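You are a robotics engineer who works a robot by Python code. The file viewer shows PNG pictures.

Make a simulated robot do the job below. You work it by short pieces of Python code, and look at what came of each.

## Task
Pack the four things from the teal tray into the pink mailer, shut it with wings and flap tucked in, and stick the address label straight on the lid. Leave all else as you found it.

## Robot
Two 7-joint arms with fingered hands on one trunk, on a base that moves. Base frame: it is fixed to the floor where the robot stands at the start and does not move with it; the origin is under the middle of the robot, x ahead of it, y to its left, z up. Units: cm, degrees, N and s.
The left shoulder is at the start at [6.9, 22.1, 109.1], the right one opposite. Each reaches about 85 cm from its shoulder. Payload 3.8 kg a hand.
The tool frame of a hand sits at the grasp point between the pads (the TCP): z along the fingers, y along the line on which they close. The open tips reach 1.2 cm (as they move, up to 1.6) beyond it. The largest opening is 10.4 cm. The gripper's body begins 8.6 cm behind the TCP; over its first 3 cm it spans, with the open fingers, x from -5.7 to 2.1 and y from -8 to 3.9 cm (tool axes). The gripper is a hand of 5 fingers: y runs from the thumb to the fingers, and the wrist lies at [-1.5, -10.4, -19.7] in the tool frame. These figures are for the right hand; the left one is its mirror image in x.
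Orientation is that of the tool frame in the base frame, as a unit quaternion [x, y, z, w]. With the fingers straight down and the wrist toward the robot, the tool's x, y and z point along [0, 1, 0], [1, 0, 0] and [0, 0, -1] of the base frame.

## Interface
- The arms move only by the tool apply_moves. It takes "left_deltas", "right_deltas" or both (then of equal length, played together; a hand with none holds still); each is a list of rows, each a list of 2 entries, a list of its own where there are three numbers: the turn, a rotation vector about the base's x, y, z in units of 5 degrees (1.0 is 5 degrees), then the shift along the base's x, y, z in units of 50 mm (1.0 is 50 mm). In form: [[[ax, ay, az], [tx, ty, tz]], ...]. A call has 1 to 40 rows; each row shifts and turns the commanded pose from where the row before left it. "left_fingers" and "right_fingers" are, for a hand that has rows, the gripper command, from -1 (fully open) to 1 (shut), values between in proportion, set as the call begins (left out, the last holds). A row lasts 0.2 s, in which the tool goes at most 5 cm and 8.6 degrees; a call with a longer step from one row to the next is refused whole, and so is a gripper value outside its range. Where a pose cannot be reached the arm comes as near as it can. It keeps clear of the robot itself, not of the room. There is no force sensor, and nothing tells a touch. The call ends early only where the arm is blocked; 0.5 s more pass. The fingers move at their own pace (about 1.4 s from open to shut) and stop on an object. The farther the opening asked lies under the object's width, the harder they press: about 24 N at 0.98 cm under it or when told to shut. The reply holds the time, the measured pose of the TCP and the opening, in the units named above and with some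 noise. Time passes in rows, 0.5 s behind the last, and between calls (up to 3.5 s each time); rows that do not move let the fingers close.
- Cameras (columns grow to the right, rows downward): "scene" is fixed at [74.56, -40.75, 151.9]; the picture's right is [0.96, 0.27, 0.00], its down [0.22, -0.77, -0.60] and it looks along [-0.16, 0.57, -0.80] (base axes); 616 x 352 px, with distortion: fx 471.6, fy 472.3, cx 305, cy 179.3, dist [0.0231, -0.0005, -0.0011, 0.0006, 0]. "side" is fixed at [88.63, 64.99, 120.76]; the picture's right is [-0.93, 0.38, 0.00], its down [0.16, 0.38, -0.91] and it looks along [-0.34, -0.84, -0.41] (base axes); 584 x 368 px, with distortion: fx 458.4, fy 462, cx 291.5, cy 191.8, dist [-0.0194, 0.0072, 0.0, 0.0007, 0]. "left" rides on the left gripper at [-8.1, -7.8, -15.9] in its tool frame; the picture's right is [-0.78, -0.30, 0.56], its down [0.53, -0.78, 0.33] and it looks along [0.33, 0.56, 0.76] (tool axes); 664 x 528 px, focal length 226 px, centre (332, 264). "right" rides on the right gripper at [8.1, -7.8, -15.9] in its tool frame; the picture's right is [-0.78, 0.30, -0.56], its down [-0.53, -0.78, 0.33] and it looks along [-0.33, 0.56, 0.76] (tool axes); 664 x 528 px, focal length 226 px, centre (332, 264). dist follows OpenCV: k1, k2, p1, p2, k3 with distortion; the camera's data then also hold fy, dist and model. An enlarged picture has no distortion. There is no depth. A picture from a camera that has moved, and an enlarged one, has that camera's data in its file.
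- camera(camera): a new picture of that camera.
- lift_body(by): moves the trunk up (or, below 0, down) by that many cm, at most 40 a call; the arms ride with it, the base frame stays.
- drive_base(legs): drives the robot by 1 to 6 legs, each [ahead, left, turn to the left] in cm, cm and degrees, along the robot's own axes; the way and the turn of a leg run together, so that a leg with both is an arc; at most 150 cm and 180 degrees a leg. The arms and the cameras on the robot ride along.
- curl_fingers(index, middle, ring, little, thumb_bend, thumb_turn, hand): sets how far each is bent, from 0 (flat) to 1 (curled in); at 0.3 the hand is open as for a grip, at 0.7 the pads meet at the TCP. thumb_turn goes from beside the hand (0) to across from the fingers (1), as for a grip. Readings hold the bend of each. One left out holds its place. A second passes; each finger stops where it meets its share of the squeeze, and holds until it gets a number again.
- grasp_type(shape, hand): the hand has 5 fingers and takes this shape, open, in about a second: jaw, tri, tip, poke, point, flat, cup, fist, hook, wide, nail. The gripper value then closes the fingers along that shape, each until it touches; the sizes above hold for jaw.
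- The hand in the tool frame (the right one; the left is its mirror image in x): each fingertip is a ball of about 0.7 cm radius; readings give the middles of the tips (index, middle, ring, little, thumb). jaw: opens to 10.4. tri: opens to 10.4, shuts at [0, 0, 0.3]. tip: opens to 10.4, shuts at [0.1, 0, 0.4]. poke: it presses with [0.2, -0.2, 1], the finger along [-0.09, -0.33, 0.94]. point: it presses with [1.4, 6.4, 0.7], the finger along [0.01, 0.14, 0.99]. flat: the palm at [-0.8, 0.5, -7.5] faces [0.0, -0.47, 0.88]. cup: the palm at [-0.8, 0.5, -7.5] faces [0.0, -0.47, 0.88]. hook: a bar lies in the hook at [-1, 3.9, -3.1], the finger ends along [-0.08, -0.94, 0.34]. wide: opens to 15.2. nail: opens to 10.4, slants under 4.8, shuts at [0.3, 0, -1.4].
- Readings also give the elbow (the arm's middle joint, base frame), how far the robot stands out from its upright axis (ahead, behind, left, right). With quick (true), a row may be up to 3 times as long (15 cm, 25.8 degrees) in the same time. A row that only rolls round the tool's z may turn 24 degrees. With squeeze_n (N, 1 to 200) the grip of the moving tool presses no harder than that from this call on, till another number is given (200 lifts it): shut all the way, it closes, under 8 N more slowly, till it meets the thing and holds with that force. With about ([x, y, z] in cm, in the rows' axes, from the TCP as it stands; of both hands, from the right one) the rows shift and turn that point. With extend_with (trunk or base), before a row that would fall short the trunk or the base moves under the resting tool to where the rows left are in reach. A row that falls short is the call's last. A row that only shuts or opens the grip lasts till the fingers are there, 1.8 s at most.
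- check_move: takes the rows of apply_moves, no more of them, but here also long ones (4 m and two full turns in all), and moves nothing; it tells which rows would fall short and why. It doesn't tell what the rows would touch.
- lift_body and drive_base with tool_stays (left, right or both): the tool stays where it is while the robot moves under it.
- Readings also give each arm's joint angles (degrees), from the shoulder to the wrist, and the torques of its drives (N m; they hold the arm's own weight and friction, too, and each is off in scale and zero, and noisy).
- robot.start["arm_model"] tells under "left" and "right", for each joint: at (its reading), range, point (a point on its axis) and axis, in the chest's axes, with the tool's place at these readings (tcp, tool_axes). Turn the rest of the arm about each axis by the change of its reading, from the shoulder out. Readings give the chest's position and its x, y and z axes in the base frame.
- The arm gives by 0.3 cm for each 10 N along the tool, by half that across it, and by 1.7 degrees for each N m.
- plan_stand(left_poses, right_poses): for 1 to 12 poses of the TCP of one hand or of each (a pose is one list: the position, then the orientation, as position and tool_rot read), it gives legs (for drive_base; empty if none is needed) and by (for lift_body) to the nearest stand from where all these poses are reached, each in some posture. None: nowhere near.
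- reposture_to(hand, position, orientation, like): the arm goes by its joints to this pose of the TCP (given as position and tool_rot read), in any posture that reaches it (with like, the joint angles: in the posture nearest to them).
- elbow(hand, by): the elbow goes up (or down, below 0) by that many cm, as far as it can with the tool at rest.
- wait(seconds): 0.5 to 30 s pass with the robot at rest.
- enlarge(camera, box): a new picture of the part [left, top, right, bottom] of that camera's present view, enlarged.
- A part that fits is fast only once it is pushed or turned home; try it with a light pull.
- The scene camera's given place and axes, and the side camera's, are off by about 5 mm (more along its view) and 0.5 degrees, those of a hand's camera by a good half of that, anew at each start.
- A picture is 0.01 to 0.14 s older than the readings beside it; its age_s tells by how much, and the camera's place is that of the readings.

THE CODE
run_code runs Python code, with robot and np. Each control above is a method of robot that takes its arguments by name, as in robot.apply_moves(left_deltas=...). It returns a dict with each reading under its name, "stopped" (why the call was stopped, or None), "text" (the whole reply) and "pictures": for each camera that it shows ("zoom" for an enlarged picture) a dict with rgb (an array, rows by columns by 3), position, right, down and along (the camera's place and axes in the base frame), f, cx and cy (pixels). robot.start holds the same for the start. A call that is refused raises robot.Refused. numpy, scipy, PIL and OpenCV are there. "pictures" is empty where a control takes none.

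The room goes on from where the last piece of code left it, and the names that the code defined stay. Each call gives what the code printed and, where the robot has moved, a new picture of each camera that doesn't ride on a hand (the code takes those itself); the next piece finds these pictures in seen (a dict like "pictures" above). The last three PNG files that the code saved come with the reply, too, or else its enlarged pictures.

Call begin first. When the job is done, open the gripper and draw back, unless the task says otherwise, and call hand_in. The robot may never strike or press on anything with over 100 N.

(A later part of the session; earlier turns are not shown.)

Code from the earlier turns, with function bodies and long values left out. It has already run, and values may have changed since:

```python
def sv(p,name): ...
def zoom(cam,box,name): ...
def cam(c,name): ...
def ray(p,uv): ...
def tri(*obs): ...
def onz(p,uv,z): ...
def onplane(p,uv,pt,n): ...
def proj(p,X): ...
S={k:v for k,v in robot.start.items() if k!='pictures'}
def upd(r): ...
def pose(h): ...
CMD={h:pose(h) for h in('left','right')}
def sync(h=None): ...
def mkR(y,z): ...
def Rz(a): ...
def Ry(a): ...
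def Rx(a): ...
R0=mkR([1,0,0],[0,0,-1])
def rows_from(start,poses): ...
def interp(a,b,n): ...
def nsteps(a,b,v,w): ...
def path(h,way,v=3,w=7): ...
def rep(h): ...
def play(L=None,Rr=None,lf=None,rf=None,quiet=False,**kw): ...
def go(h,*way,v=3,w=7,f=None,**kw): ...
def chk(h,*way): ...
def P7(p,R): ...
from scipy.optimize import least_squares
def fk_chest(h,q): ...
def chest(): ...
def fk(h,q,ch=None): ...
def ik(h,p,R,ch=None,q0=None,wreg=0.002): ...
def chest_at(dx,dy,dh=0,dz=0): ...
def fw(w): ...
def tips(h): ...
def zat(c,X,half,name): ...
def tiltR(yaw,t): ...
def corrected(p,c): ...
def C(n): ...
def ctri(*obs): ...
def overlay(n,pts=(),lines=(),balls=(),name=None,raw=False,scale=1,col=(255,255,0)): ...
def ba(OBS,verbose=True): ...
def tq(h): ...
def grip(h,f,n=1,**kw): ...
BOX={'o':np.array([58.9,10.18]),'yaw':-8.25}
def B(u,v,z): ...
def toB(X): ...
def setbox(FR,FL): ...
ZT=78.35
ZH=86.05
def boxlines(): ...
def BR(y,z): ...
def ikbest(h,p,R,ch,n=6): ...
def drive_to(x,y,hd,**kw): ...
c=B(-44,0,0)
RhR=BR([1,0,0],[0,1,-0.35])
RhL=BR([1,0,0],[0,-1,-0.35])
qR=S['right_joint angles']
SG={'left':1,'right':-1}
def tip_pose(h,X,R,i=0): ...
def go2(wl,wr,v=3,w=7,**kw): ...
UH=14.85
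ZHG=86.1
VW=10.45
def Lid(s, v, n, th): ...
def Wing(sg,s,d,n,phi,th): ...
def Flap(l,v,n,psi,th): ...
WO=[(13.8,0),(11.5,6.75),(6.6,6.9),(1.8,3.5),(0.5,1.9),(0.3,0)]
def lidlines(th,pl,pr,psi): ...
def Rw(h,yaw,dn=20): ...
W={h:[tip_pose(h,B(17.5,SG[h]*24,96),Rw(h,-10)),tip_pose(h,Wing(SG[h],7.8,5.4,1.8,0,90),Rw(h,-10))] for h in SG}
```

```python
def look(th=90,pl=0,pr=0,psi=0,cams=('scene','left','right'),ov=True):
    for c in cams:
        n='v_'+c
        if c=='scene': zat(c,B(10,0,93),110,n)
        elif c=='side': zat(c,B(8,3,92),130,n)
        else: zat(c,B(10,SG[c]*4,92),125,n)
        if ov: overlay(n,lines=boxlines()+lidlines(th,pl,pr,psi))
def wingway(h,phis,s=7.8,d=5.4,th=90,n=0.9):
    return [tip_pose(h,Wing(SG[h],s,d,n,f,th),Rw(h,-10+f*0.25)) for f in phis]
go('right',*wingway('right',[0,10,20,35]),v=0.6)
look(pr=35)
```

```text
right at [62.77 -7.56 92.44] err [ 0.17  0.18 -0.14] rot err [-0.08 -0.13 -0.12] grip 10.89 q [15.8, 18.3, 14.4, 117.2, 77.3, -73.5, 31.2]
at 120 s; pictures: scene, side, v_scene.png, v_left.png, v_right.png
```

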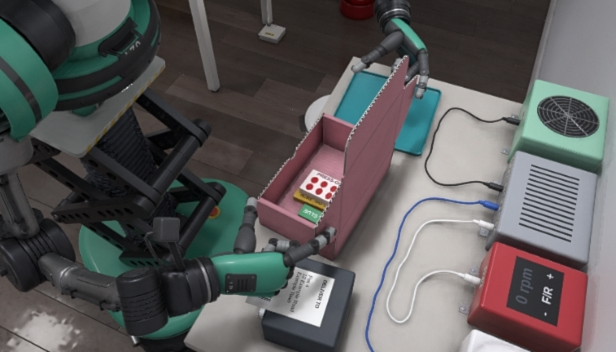

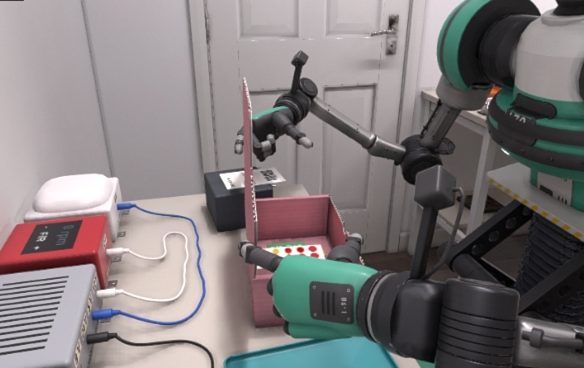

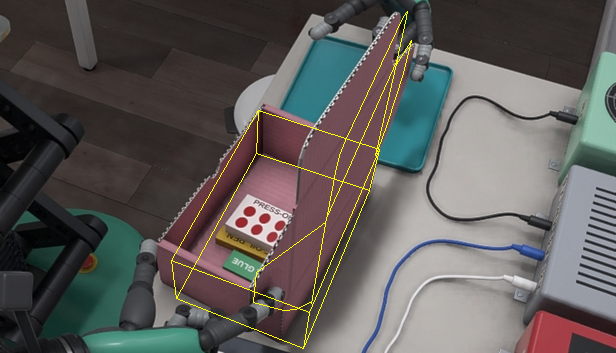

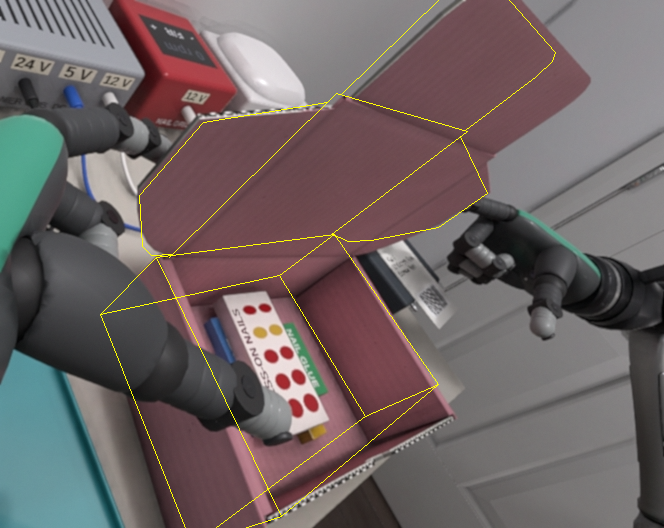

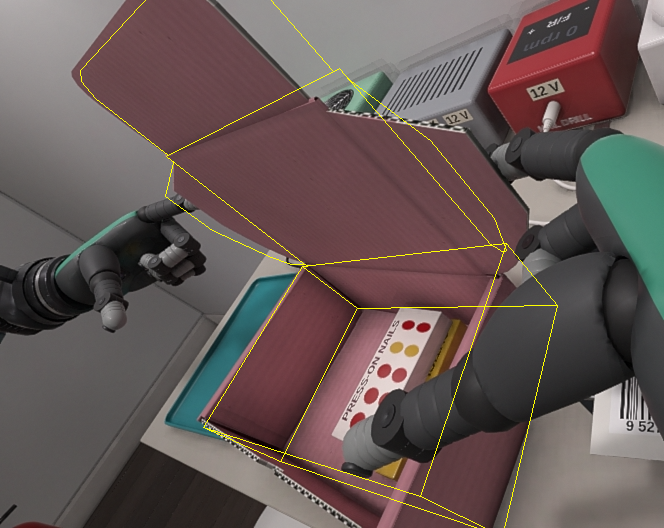

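```python
ST={'th':90.,'pl':0.,'pr':0.,'psi':0.}
def mp(name,st):
    th,pl,pr,psi=st['th'],st['pl'],st['pr'],st['psi']
    return {'FR':lambda:B(0,-11.55,ZH),'FL':lambda:B(0,11.55,ZH),'FRb':lambda:B(0,-11.55,ZT),'FLb':lambda:B(0,11.55,ZT),'BRb':lambda:B(15,-11.55,ZT),'BLb':lambda:B(15,11.55,ZT),
     'HR':lambda:B(UH,-11.3,ZH),'HL':lambda:B(UH,11.3,ZH),'LR':lambda:Lid(14.4,-VW,0,th),'LL':lambda:Lid(14.4,VW,0,th),
     'WRu':lambda:Wing(-1,11.5,6.75,0,pr,th),'WRl':lambda:Wing(-1,6.6,6.9,0,pr,th),'WLu':lambda:Wing(1,11.5,6.75,0,pl,th),'WLl':lambda:Wing(1,6.6,6.9,0,pl,th),
     'PR':lambda:Flap(6.7,-9.3,0,psi,th),'PL':lambda:Flap(6.7,9.3,0,psi,th)}[name]()
def fit(obs,free=('x','y','yaw','th','pl','pr','psi')):
    v0={'x':BOX['o'][0],'y':BOX['o'][1],'yaw':BOX['yaw'],**ST}
    cams={n:C(n) for n in obs}
    def setv(x):
        v=dict(v0);v.update(zip(free,x));BOX['o']=np.array([v['x'],v['y']]);BOX['yaw']=float(v['yaw'])
        for k in ST:ST[k]=float(v[k])
    x0=np.array([v0[k] for k in free])
    def f(x):
        setv(x);r=[]
        for n,d in obs.items():
            for k,uv in d.items():
                X=mp(k,ST);r+=list((proj(cams[n],X)-uv)*((X-cams[n]['position'])@cams[n]['along'])/cams[n]['f'])
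        return np.r_[r,1e-4*(x-x0)]
    s=least_squares(f,x0,loss='soft_l1',f_scale=0.15);setv(s.x)
    print(BOX,{k:round(v,1) for k,v in ST.items()},'rms',np.sqrt(np.mean(s.fun[:-len(free)]**2)).round(2))
    for n in obs: overlay(n,lines=boxlines()+lidlines(ST['th'],ST['pl'],ST['pr'],ST['psi']))
BOX1=dict(BOX)
fit({'v_scene':{'FR':(159,244),'FL':(264,105),'LR':(298,208),'WRu':(255,275),'WRl':(254,308)},
'v_left':{'LR':(494,155),'HR':(351,257),'FR':(453,417),'LL':(334,96),'PR':(589,80),'WLu':(192,121),'WLl':(137,195)},
'v_right':{'LR':(316,101),'LL':(171,158),'HL':(300,266),'HR':(500,276),'WRu':(466,128),'WRl':(528,212),'FL':(201,422),'PL':(74,72)}})
```

```text
{'o': array([57.87, 10.59]), 'yaw': -14.082845437086835} {'th': 89.2, 'pl': 3.9, 'pr': 3.7, 'psi': 0.7} rms 0.31
at 120 s; pictures: v_scene.png, v_left.png, v_right.png
```

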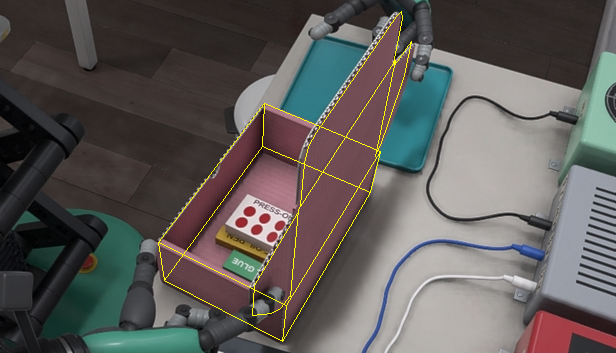

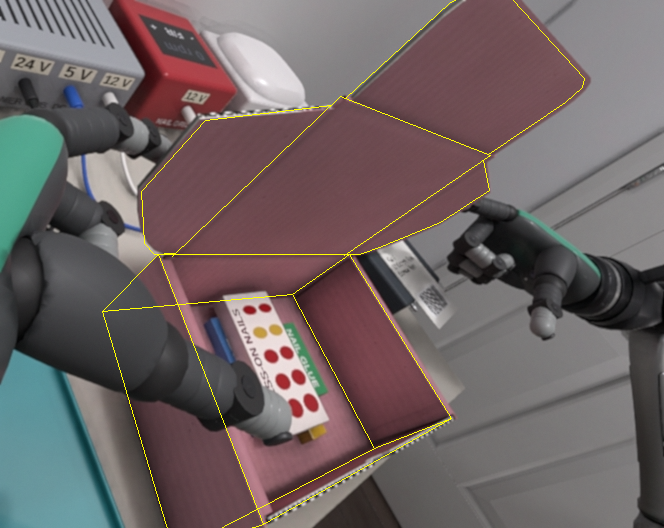

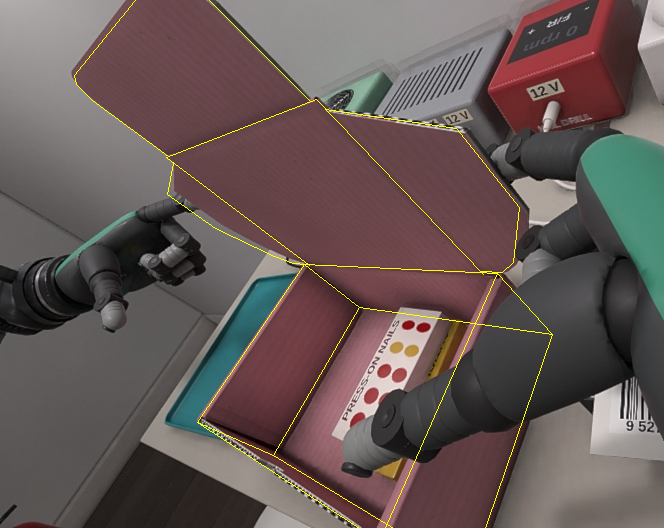

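```python
ST.update(th=90.,pl=0.,pr=0.,psi=0.)
def rel(h,du,dv,dz): 
    p,R=CMD[h];return (p+B(du,dv,dz)-B(0,0,0),R)
go2([rel('left',0.8,0,0),rel('left',0.8,10,3),rel('left',-8,12,5)],[rel('right',1,0,0),rel('right',1,-10,3),rel('right',-5,-14,6)])
upd(robot.grasp_type(shape='jaw',hand='left'));upd(robot.grasp_type(shape='jaw',hand='right'))
RA=Rz(BOX['yaw']-90)*R0*Ry(4)
way=[(B(4.5,19,95),RA),(B(5,11.2,90),RA)]
chk('left',*way,(B(5,11.2,84),RA))
go('left',*way,f=fw(4))
look(ov=False)
zat('scene',B(5,0,84),78,'z2');overlay('z2',lines=boxlines()+lidlines(90,0,0,0))
```

```text
left at [66.53 38.34 97.82] err [-0.12 -0.12  0.23] rot err [ 0.21 -0.03  0.28] grip 10.87 q [0.2, 72.2, 16.1, 99.6, 140.8, -60.4, 4.8]
right at [ 54.42 -19.84  98.56] err [ 0.08  0.26 -0.02] rot err [-0.08 -0.13 -0.12] grip 10.89 q [13.9, 27.4, 38.2, 116.0, 95.7, -90.1, 31.4]
every row is in reach
left fingertips at the last pose, as now bent (base frame): [[63.6, 14.9, 83.6], [65.1, 14.1, 83.7], [66.7, 13.6, 84.3], [68.1, 13.4, 86.4], [66.9, 25.8, 83.9]]
left at [65.54 20.02 90.  ] err [ 0.09 -0.22  0.  ] rot err [-0.09 -0.03  0.06] grip 4.0 q [62.8, 40.9, -37.8, 102.2, 91.5, -90.7, -49.2]
at 129 s; pictures: scene, side, v_left.png, v_right.png, z2.png
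```

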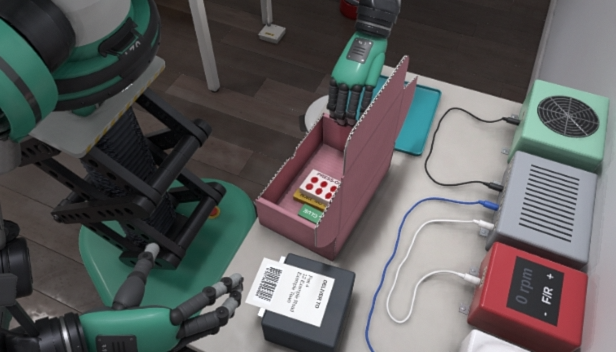

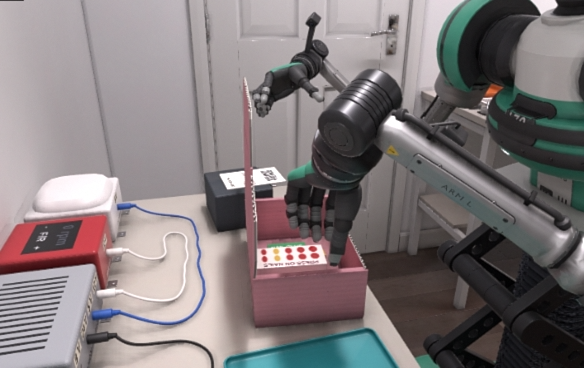

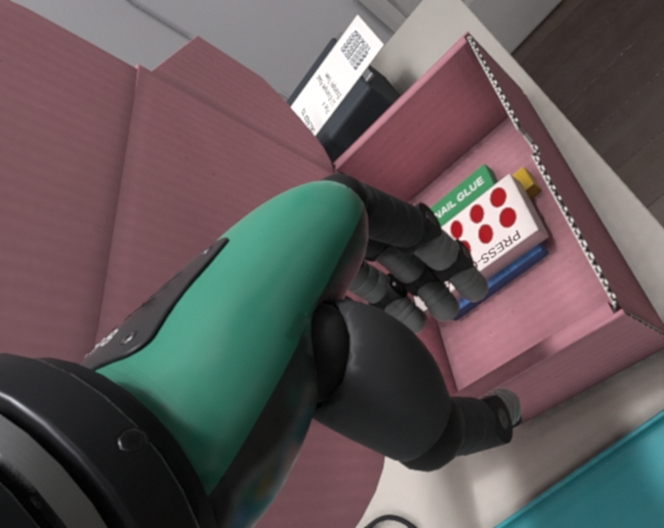

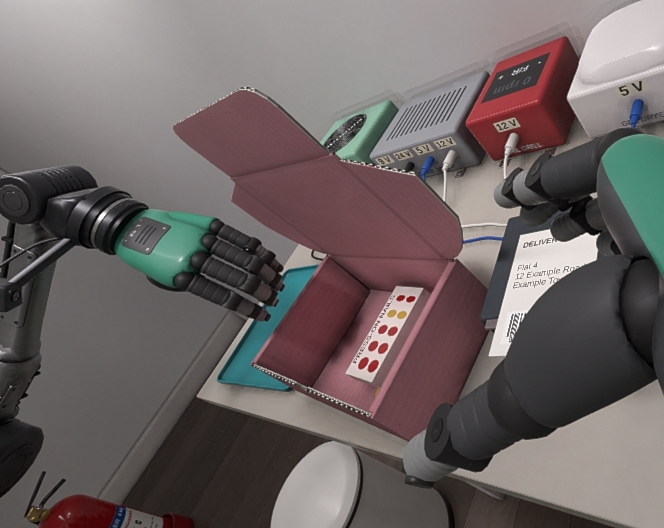

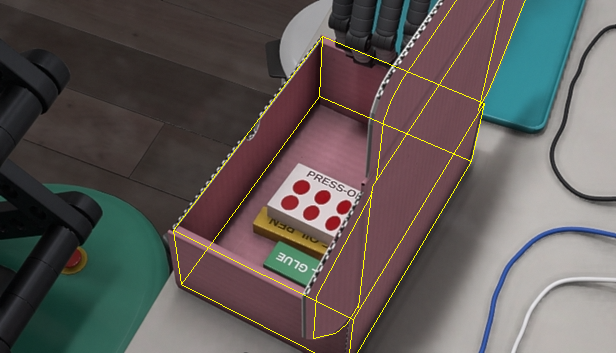

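```python
go('left',(B(5,11.2,83.6),RA),v=1.5)
grip('left',1,n=4,squeeze_n=20)
print(toB(tips('left')))
BOX['o']=np.array([60.0,9.8]);BOX['yaw']=-7.8
RA=Rz(BOX['yaw']-90)*R0*Ry(4)
go('left',(B(5,11.2,83.6),RA),v=0.4,w=1)
zat('scene',B(10,0,93),110,'v_scene');zat('right',B(10,0,92),125,'v_right');zat('side',B(8,3,92),130,'v_side')
```

```text
left at [65.37 19.95 83.63] err [-0.08 -0.29  0.03] rot err [-0.09 -0.03  0.06] grip 4.0 q [56.7, 42.2, -40.7, 101.5, 88.5, -84.2, -54.3]
grip 0.32 [[-0.63, 0.8, 0.41], [1.13, 0.8, 0.3], [2.73, 0.55, 0.01], [4.23, 0.48, -1.28], [-0.14, -1.07, 0.34]]
[[ 4.38 10.09 83.19]
 [ 6.13 10.09 83.42]
 [ 7.71 10.34 83.81]
 [ 9.12 10.41 85.2 ]
 [ 4.87 11.96 83.29]]
left at [66.47 20.12 83.62] err [-0.   -0.1   0.02] rot err [-0.07 -0.02 -0.01] grip 0.36 q [56.4, 42.6, -40.3, 101.8, 85.9, -81.6, -49.3]
at 135 s; pictures: scene, side, v_scene.png, v_right.png, v_side.png
```

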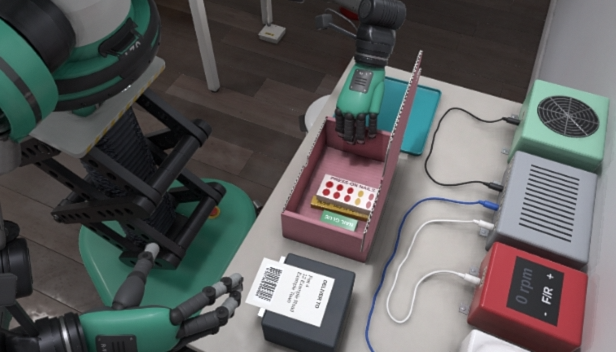

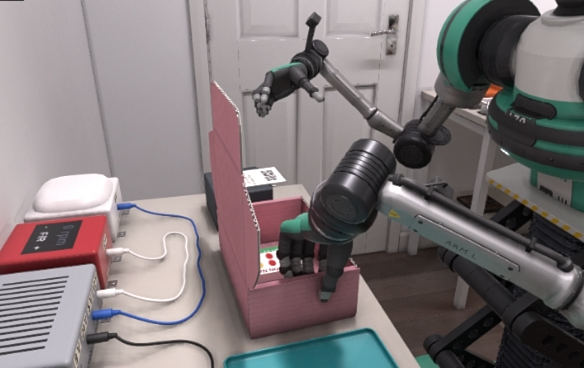

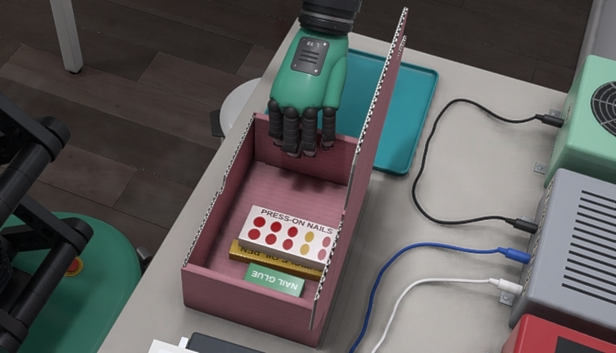

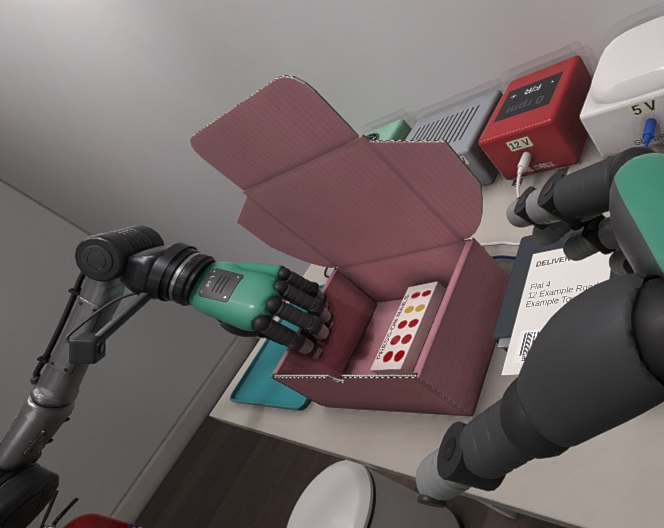

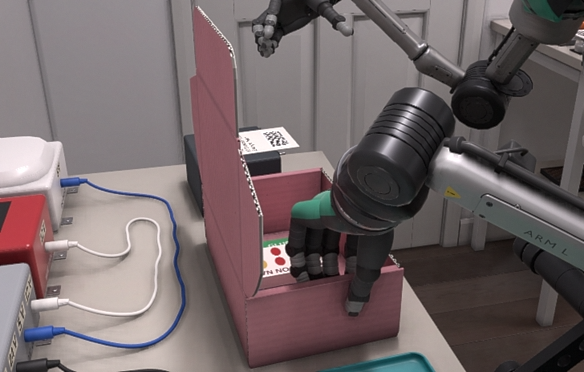

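```python
fit({'v_scene':{'FR':(182,267),'FL':(254,112),'FRb':(184,306),'BRb':(316,346),'LR':(343,213),'WRu':(315,296),'WRl':(309,328)},
'v_side':{'FL':(403,268),'FLb':(398,338),'BLb':(249,366),'FR':(322,168),'WLu':(260,213)},
'v_right':{'LR':(363,137),'LL':(244,190),'HL':(335,268),'HR':(473,239),'WRu':(446,141),'WRl':(481,190),'FL':(273,376),'FR':(418,377),'FRb':(473,415),'PL':(192,139)}})
```

```text
{'o': array([60.61,  9.33]), 'yaw': -4.379975226038827} {'th': 89.7, 'pl': 0.9, 'pr': 3.3, 'psi': -3.5} rms 0.21
at 135 s; pictures: v_scene.png, v_side.png, v_right.png
```

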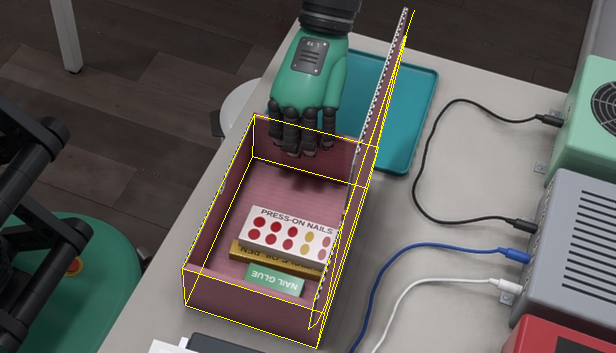

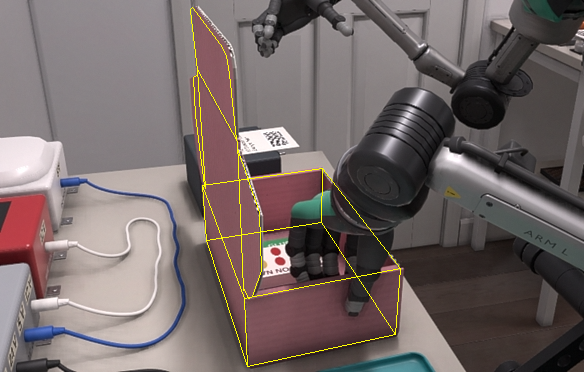

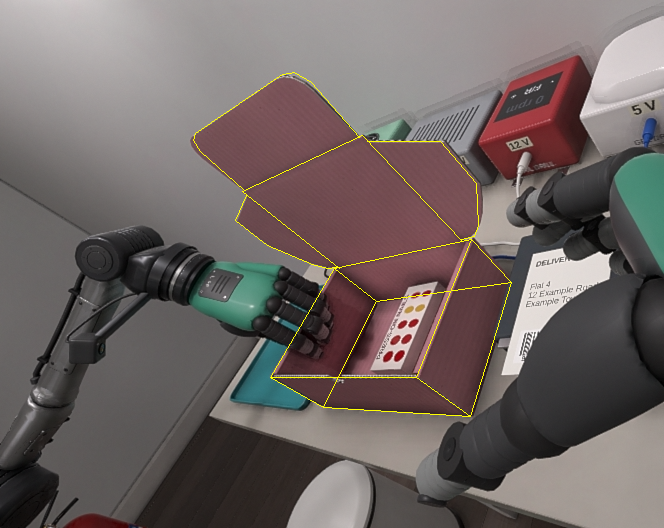

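```python
ST.update(th=90.,pl=0.,pr=0.,psi=0.)
def turnbox(a):
    p,R=CMD['left'];go('left',(p,Rz(a)*R),w=1)
    o=np.r_[BOX['o'],0];o=p+Rz(a).apply(o-p);BOX['o']=o[:2];BOX['yaw']+=a;print(BOX)
turnbox(-3.3)
def RF(psi,th=90):
    a=Flap(0,0,0,psi,th);return mkR(Flap(0,0,1,psi,th)-a,a-Flap(1,0,0,psi,th))
def flappose(psi,l=3,v=-2.5,th=90): return (Flap(l,v,0,psi,th),RF(psi,th))
way=[(B(3,-24,106),RF(0)),(B(12,-12,112),RF(0)),(B(14.85,-2.5,111),RF(0))]
chk('right',*way,*[flappose(a) for a in(0,30,60,90)])
```

```text
left at [66.48 20.14 83.61] err [ 0.01 -0.08  0.01] rot err [0.16 0.07 0.08] grip 0.36 q [57.1, 41.8, -40.5, 100.2, 87.2, -83.2, -52.7]
{'o': array([59.99,  9.68]), 'yaw': -7.6799752260388265}
every row is in reach
right fingertips at the last pose, as now bent (base frame): [[71.9, 6.3, 106.2], [71.8, 4.6, 106.3], [71.1, 3.0, 106.3], [69.3, 1.7, 105.8], [71.7, 5.7, 94.5]]
at 136 s; pictures: scene, side
```

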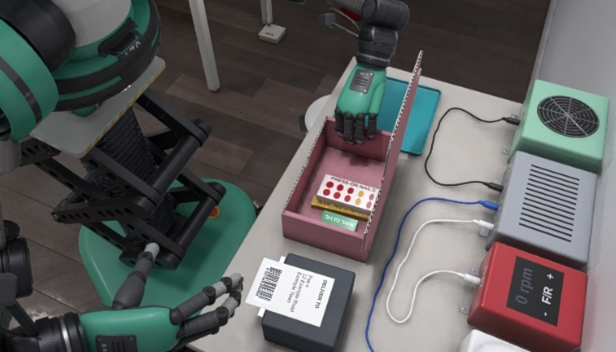

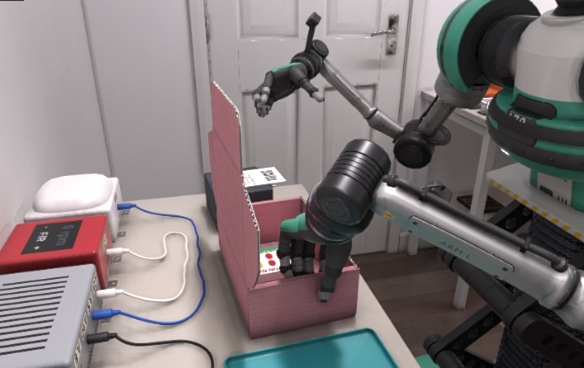

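```python
zat('scene',B(7,0,86),85,'z2');overlay('z2',lines=boxlines()+lidlines(90,0,0,0))
go('right',*way,f=fw(5))
zat('side',B(10,0,98),130,'v_side');overlay('v_side',lines=boxlines()+lidlines(90,0,0,0))
zat('right',B(12,0,98),150,'v_right');overlay('v_right',lines=boxlines()+lidlines(90,0,0,0))
```

```text
right at [ 74.46   5.3  110.71] err [ 0.08  0.08 -0.29] rot err [ 0.16 -0.01 -0.02] grip 5.01 q [108.0, 15.8, -61.6, 79.5, 56.9, -101.0, 53.0]
at 140 s; pictures: scene, side, z2.png, v_side.png, v_right.png
```

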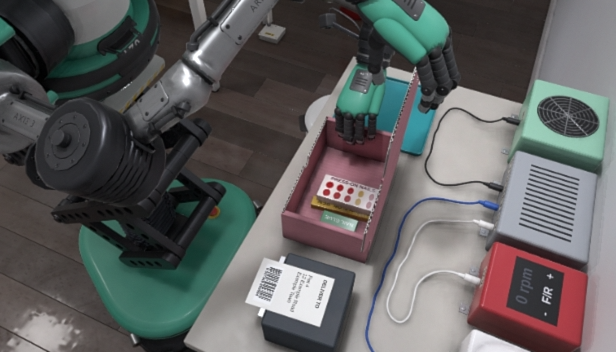

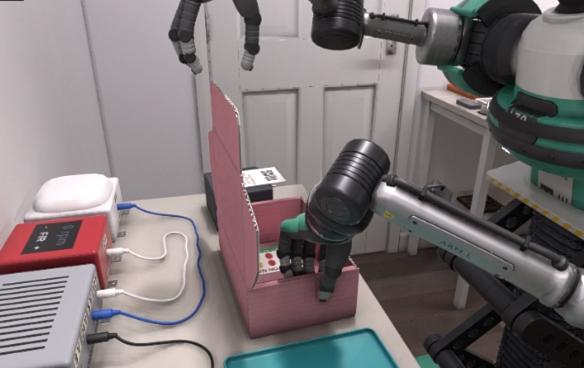

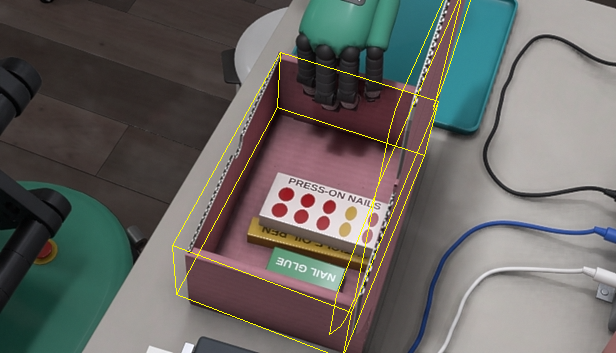

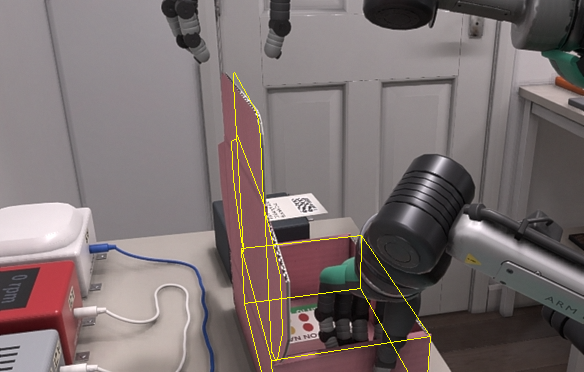

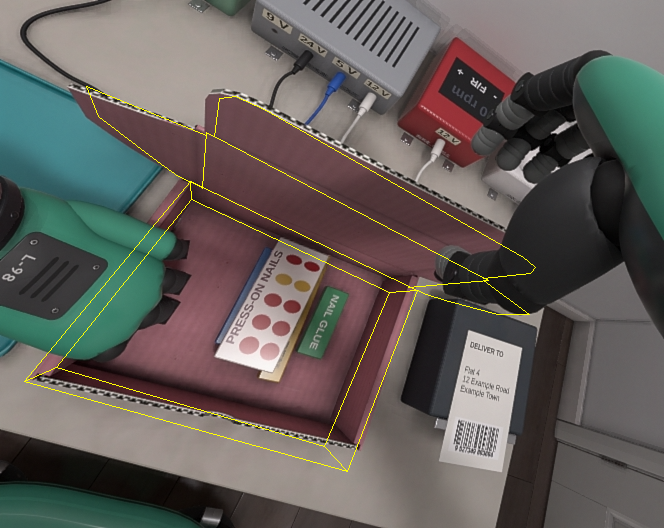

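```python
fit({'z2':{'FR':(186,253),'FL':(280,53),'FRb':(189,303)},'v_right':{'FR':(359,447),'FL':(27,379),'HR':(419,279),'HL':(188,181),'LL':(197,131)},'v_side':{'FL':(430,335),'FR':(351,234)}},free=('x','y','yaw','th'))
print(tq('left'))
go('left',rel('left',0,0,-0.3));print(tq('left'))
go('right',(Flap(9,-2.5,0,0,90),RF(0)),flappose(0),v=1.5)
grip('right',1,n=4,squeeze_n=15)
zat('side',B(10,0,98),130,'v_side');overlay('v_side',lines=boxlines()+lidlines(90,0,0,0))
```

```text
{'o': array([60.62,  9.31]), 'yaw': -4.757529571771898} {'th': 88.8, 'pl': 0.0, 'pr': 0.0, 'psi': 0.0} rms 0.17
[11.25  1.95  5.37  3.58  0.76  0.38 -0.05]
left at [66.49 20.12 83.57] err [ 0.02 -0.1   0.27] rot err [-0.21 -0.12  0.19] grip 0.32 q [56.7, 41.6, -40.7, 99.7, 87.0, -82.8, -53.3]
[10.21  2.2   3.73  2.62  0.18  0.04  0.  ]
right at [ 75.29   5.92 103.24] err [ 0.07  0.34 -0.26] rot err [-0.    0.    0.14] grip 5.01 q [101.5, 19.1, -65.6, 85.4, 55.0, -94.1, 54.4]
grip 0.0 [[0.57, 0.45, 0.51], [-1.14, 0.51, 0.34], [-2.78, 0.32, 0.16], [-4.31, 0.42, -1.19], [-0.05, -0.82, 0.26]]
at 146 s; pictures: scene, side, z2.png, v_right.png, v_side.png
```

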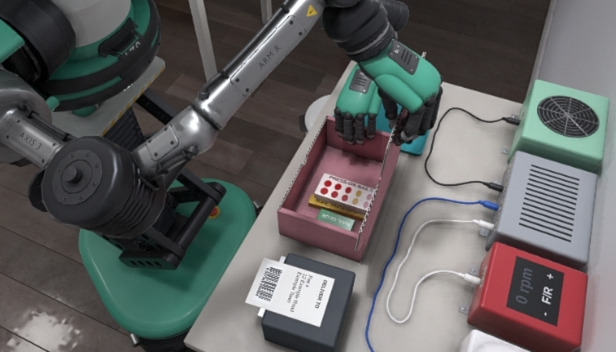

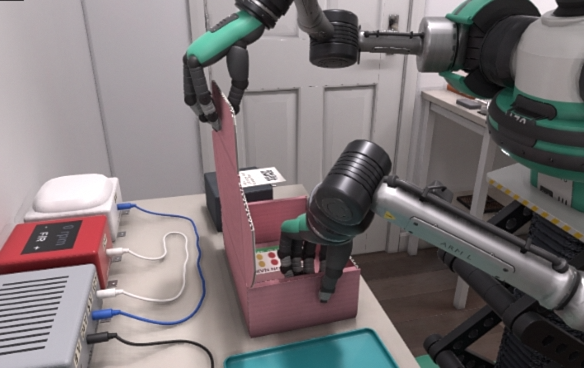

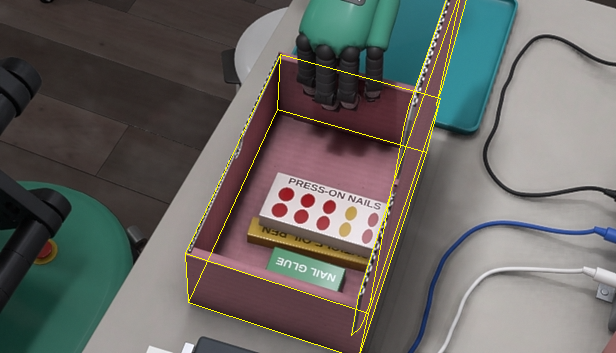

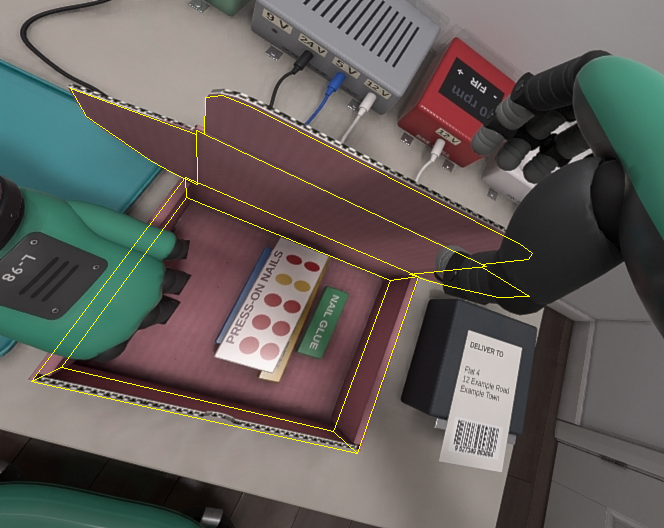

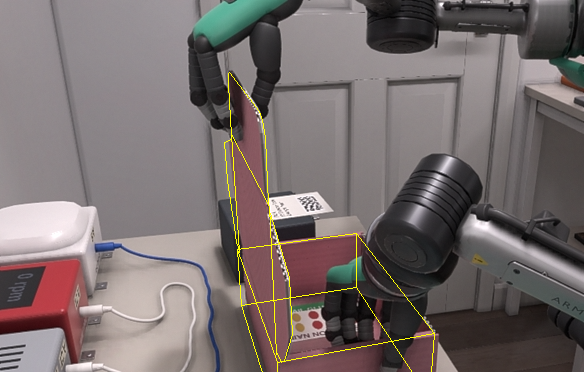

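```python
go('right',*[flappose(a) for a in range(5,46,5)],v=1,w=4)
print(S['right_fingertips'],tq('right'),tq('left'))
zat('side',B(10,0,98),130,'v_side');overlay('v_side',lines=boxlines()+lidlines(90,0,0,45))
zat('scene',B(10,0,95),110,'v_scene');overlay('v_scene',lines=boxlines()+lidlines(90,0,0,45))
```

```text
right at [ 72.84   6.07 102.9 ] err [-0.26  0.31  0.28] rot err [-0.53 -0.27  0.51] grip 0.0 q [91.6, 34.3, -79.3, 121.9, 4.1, -84.2, 80.0]
[[0.57, 0.45, 0.51], [-1.14, 0.51, 0.34], [-2.78, 0.32, 0.16], [-4.24, 0.71, -1.09], [-0.05, -0.82, 0.26]] [ 7.72  0.21  7.86 -0.51  0.   -0.64  0.53] [11.28  1.59  4.58  2.81  0.38  0.36  0.  ]
at 150 s; pictures: scene, side, v_side.png, v_scene.png
```

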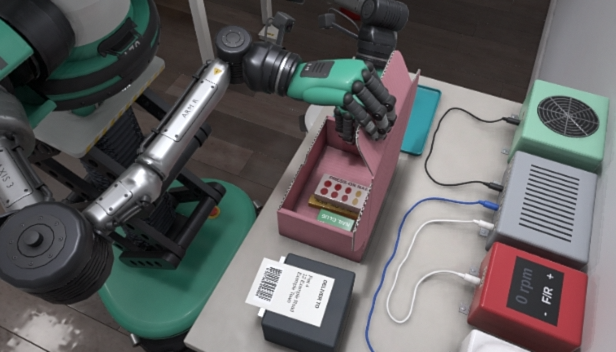

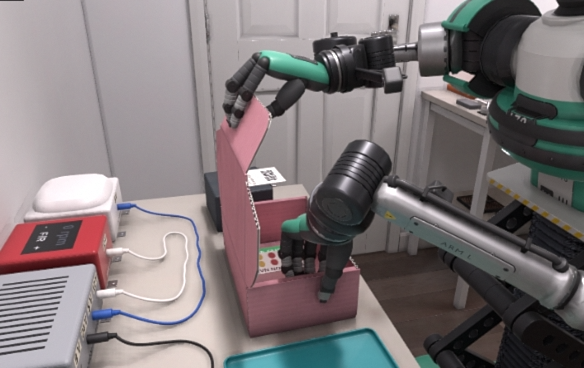

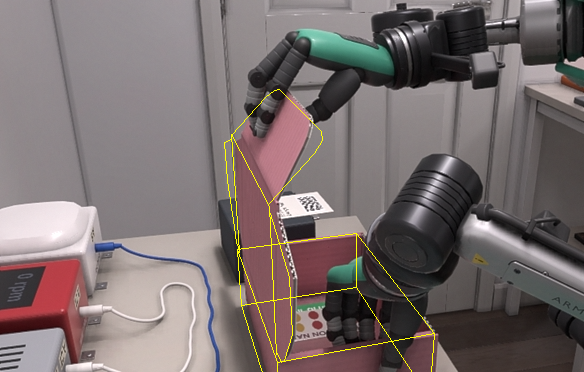

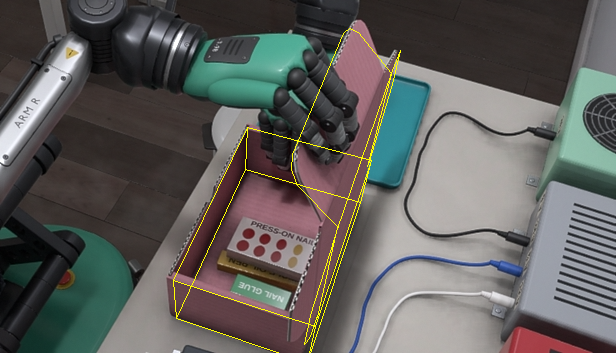

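```python
def flappose2(a,lag=11,l=3,v=-2.5,th=90): return (Flap(l,v,0,a-lag,th),RF(a,th))
go('right',*[flappose2(a,lag=min(11,(a-45)*0.7)) for a in range(50,91,5)],v=1,w=4)
print(S['right_fingertips'],tq('right'),tq('left'))
zat('side',B(5,0,96),130,'v_side');overlay('v_side',lines=boxlines()+lidlines(90,0,0,79))
zat('scene',B(10,0,95),110,'v_scene');overlay('v_scene',lines=boxlines()+lidlines(90,0,0,79))
```

```text
right at [ 72.13   6.19 101.16] err [-0.15  0.36  0.09] rot err [-1.02  0.27  0.4 ] grip 0.0 q [82.5, 31.8, -101.2, 110.1, -61.8, -89.4, 106.3]
[[0.57, 0.45, 0.51], [-1.14, 0.51, 0.34], [-2.78, 0.32, 0.16], [-4.33, 0.53, -1.27], [-0.05, -0.82, 0.32]] [ 8.87 -0.74  9.9   1.21 -0.49 -0.92  0.47] [10.81  1.05  4.75  2.63  0.28  0.72 -0.04]
at 154 s; pictures: scene, side, v_side.png, v_scene.png
```

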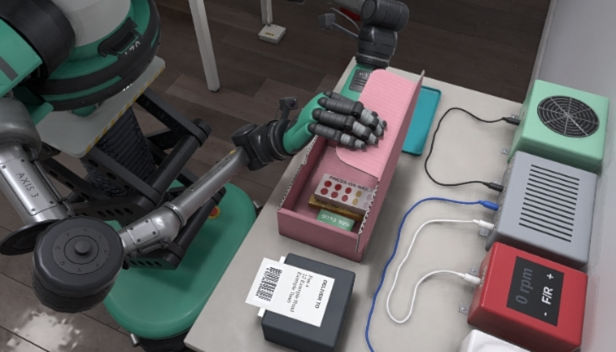

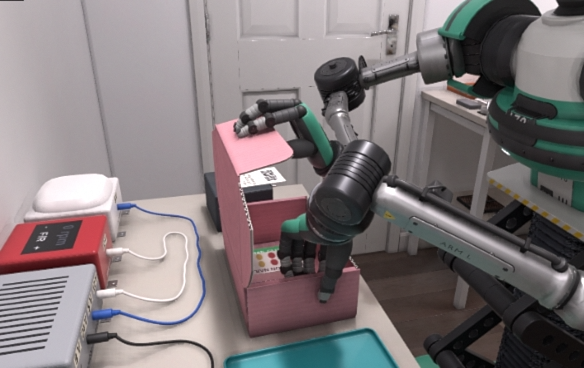

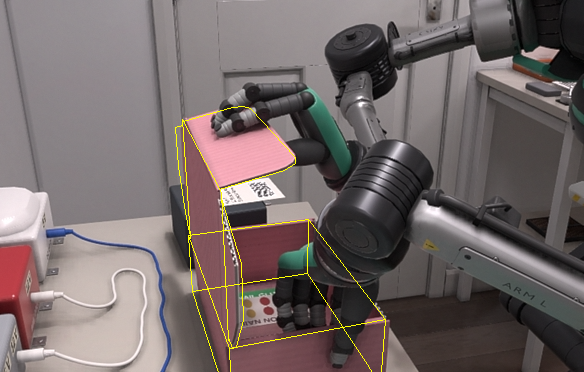

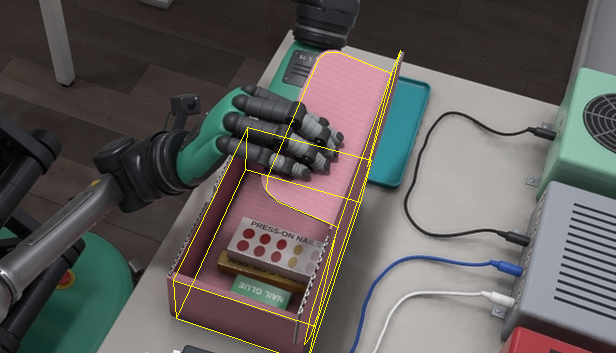

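```python
go('right',*[flappose2(a,lag=l) for a,l in [(85,8),(78,5),(70,2)]],v=1,w=4)
grip('right',fw(6),n=3)
p,R=CMD['right']
go('right',(p-R.apply([0,0,7]),R),v=1.5)
go('right',(B(0,-14,106),RF(55)))
zat('side',B(8,0,96),130,'v_side');overlay('v_side',lines=boxlines()+lidlines(90,0,0,55))
zat('scene',B(10,0,95),110,'v_scene');overlay('v_scene',lines=boxlines()+lidlines(90,0,0,55))
zat('right',B(10,0,95),130,'v_right');overlay('v_right',lines=boxlines()+lidlines(90,0,0,55))
```

```text
right at [ 72.37   6.06 101.52] err [-0.07  0.25 -0.1 ] rot err [-0.5   0.01  0.25] grip 0.0 q [85.1, 35.0, -92.7, 120.8, -35.6, -84.7, 94.7]
grip 5.83 [[0.7, 3.76, 0.36], [-1.13, 3.59, 0.31], [-2.84, 3.82, 0.03], [-4.19, 4.0, -1.18], [0.0, -3.85, 0.31]]
right at [ 65.93   6.55 103.91] err [ 0.04  0.19 -0.11] rot err [-0.07  0.01  0.05] grip 5.88 q [84.2, 36.7, -92.1, 133.7, -36.1, -93.8, 88.0]
right at [ 63.65   2.21 104.48] err [ 4.19  6.85 -1.52] rot err [-0.96 -9.06  0.24] grip 5.88 q [85.3, 47.9, -87.8, 143.8, -26.0, -91.6, 86.5]
at 161 s; pictures: scene, side, v_side.png, v_scene.png, v_right.png
```

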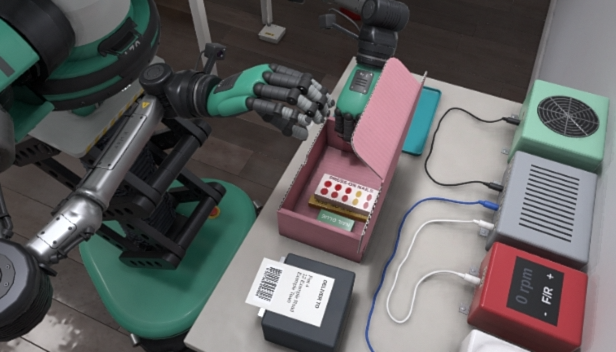

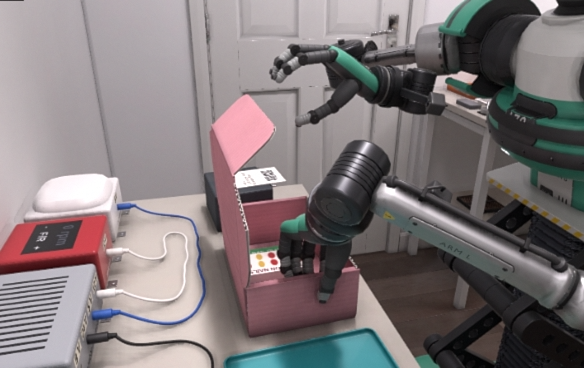

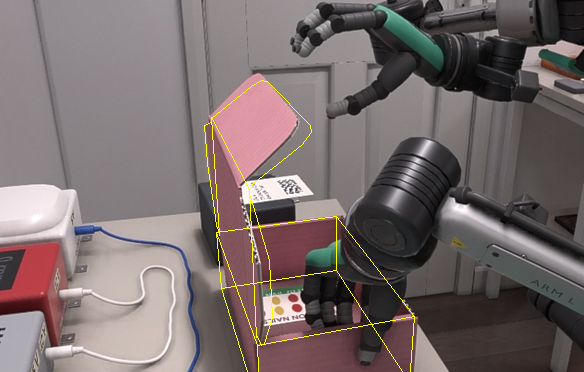

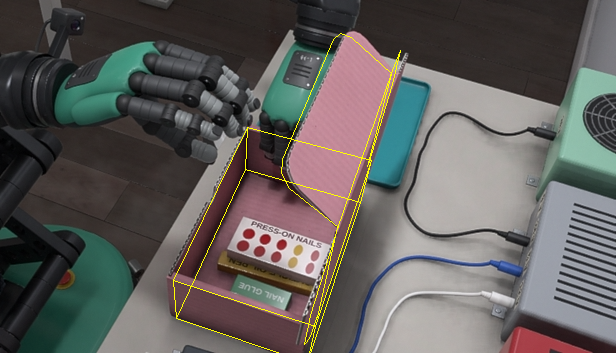

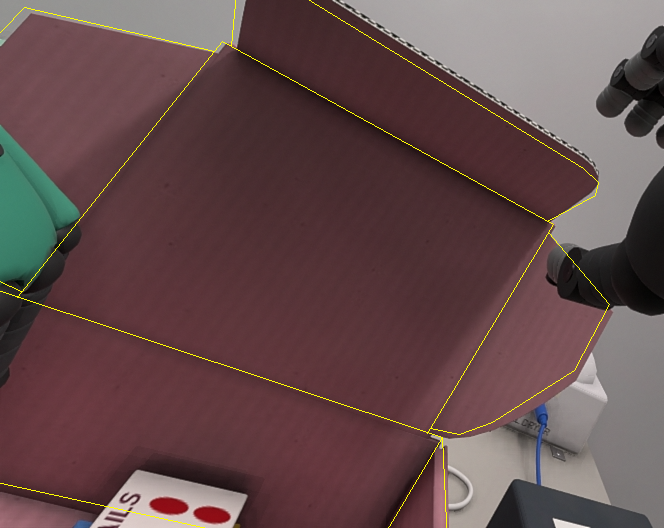

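```python
_play=play
def play(L=None,Rr=None,lf=None,rf=None,quiet=False,**kw):
    r=_play(L,Rr,lf,rf,quiet,**kw)
    for h,P in(('left',L),('right',Rr)):
        if P:
            p,R=pose(h)
            if np.linalg.norm(p-CMD[h][0])>1.5 or np.degrees((R*CMD[h][1].inv()).magnitude())>5:
                print('SHORT',h,r['text'][:600]);rep(h);sync(h);raise RuntimeError('short')
    return r
sync('right')
print(toB(tips('right')))
go('right',(B(7,-6,109),RF(35)),f=fw(8))
print(S['right_fingertips'])
def fpush(psi,pitch,l=5.6,v=-2.5,n=0.85,th=90): return tip_pose('right',Flap(l,v,n,psi,th),RF(pitch),1)
way=[fpush(46,15,n=3)]
chk('right',*way,*[fpush(a,15+(a-46)*0.5) for a in(46,60,75,90,108)])
go('right',tip_pose('right',B(12.5,-2.5,109.5),RF(20),1),*way)
zat('side',B(8,0,98),130,'v_side');overlay('v_side',lines=boxlines()+lidlines(90,0,0,46))
```

```text
[[  5.57  -6.1  107.7 ]
 [  5.5   -7.88 107.63]
 [  5.31  -9.64 107.91]
 [  4.31 -10.99 108.61]
 [  2.2   -6.84 100.88]]
right at [ 67.17   2.64 109.19] err [ 0.07 -0.11  0.19] rot err [-0.05 -0.28 -0.52] grip 7.78 q [97.8, 39.4, -66.0, 129.7, 28.7, -94.5, 72.1]
[[0.57, 4.65, 0.44], [-1.04, 4.73, 0.33], [-2.83, 4.76, -0.05], [-4.22, 4.81, -1.46], [0.06, -4.76, 0.32]]
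every row is in reach
right fingertips at the last pose, as now bent (base frame): [[69.7, 7.6, 99.6], [69.5, 6.0, 99.7], [69.2, 4.3, 99.9], [68.0, 3.0, 101.0], [63.0, 7.6, 92.8]]
right at [ 68.65   7.23 105.7 ] err [-0.08  0.06  0.06] rot err [-0.17 -0.13 -0.17] grip 7.78 q [99.3, 26.1, -64.9, 111.9, 44.2, -99.6, 68.0]
at 163 s; pictures: scene, side, v_side.png
```

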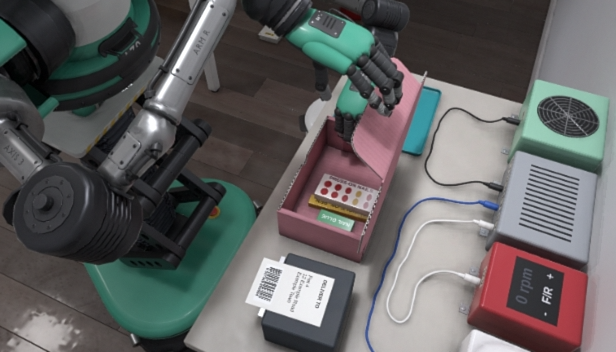

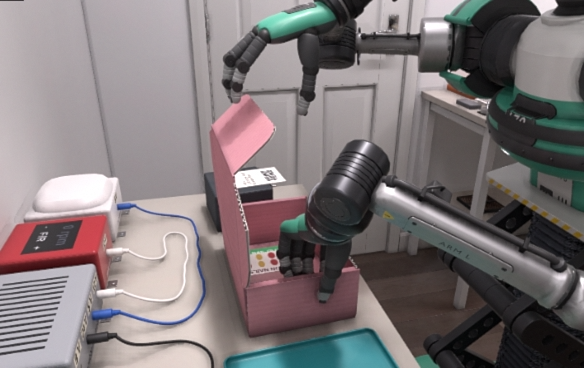

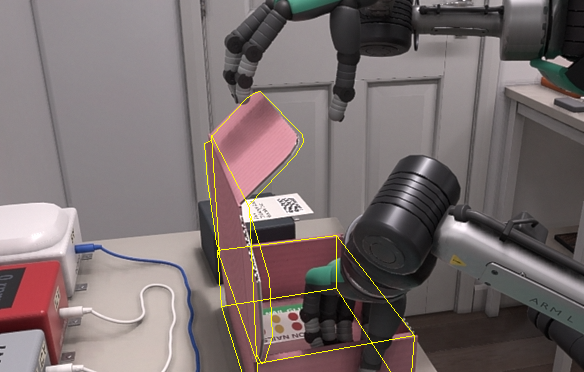

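```python
go('right',*[fpush(a,15+(a-46)*0.5) for a in(44,50,56,62,68,74,80)],v=0.7)
print(tq('right'))
zat('side',B(8,0,98),130,'v_side');overlay('v_side',lines=boxlines()+lidlines(90,0,0,80))
```

```text
right at [ 65.6    7.42 100.22] err [-0.18  0.01  0.14] rot err [-0.12 -0.14 -0.42] grip 7.86 q [91.6, 32.7, -76.8, 130.5, 18.1, -97.7, 80.7]
[ 8.44 -0.07  9.8   0.2  -0.67 -0.29  0.08]
at 167 s; pictures: scene, side, v_side.png
```

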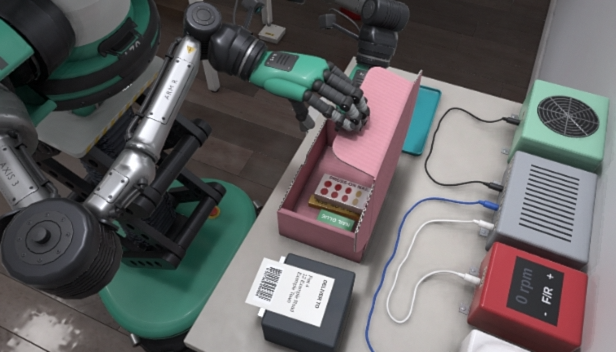

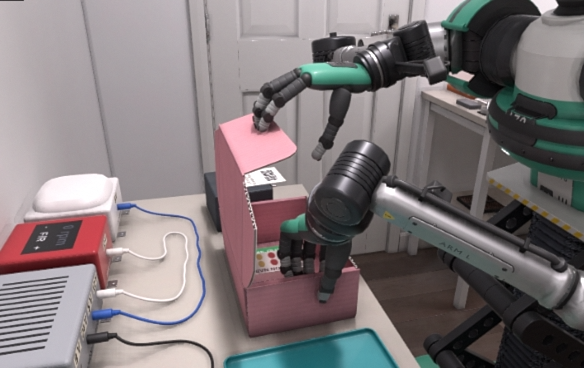

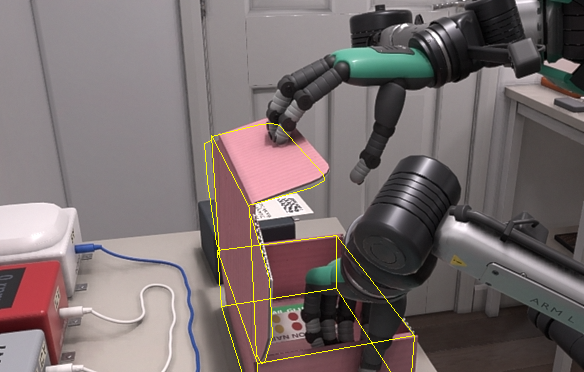

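```python
go('right',*[fpush(a,15+(a-46)*0.5) for a in(86,92,98,104,109)],v=0.7)
zat('side',B(8,0,98),130,'k1');overlay('k1',lines=boxlines()+lidlines(90,0,0,105))
go('right',*[fpush(a,15+(a-46)*0.5) for a in(100,90,80,70,60)],fpush(55,20,n=3),v=1.2)
go('right',(B(5,-14,108),RF(20)))
zat('side',B(8,0,96),130,'v_side');overlay('v_side',lines=boxlines()+lidlines(90,0,0,70))
zat('scene',B(10,0,95),110,'v_scene');overlay('v_scene',lines=boxlines()+lidlines(90,0,0,70))
```

```text
right at [65.93  7.36 96.69] err [-0.28 -0.12  0.34] rot err [-0.05 -0.28 -0.29] grip 7.87 q [87.3, 34.2, -90.9, 132.5, -9.0, -95.6, 89.1]
right at [ 67.61   7.47 104.87] err [-0.3   0.14 -0.1 ] rot err [-0.16 -0.13 -0.45] grip 7.88 q [97.1, 27.7, -66.5, 117.9, 38.0, -99.4, 71.1]
right at [ 64.23  -5.17 107.94] err [-0.22 -0.11 -0.06] rot err [-0.18 -0.13 -0.29] grip 7.89 q [94.7, 52.7, -54.8, 129.4, 51.2, -93.0, 61.6]
at 174 s; pictures: scene, side, k1.png, v_side.png, v_scene.png
```

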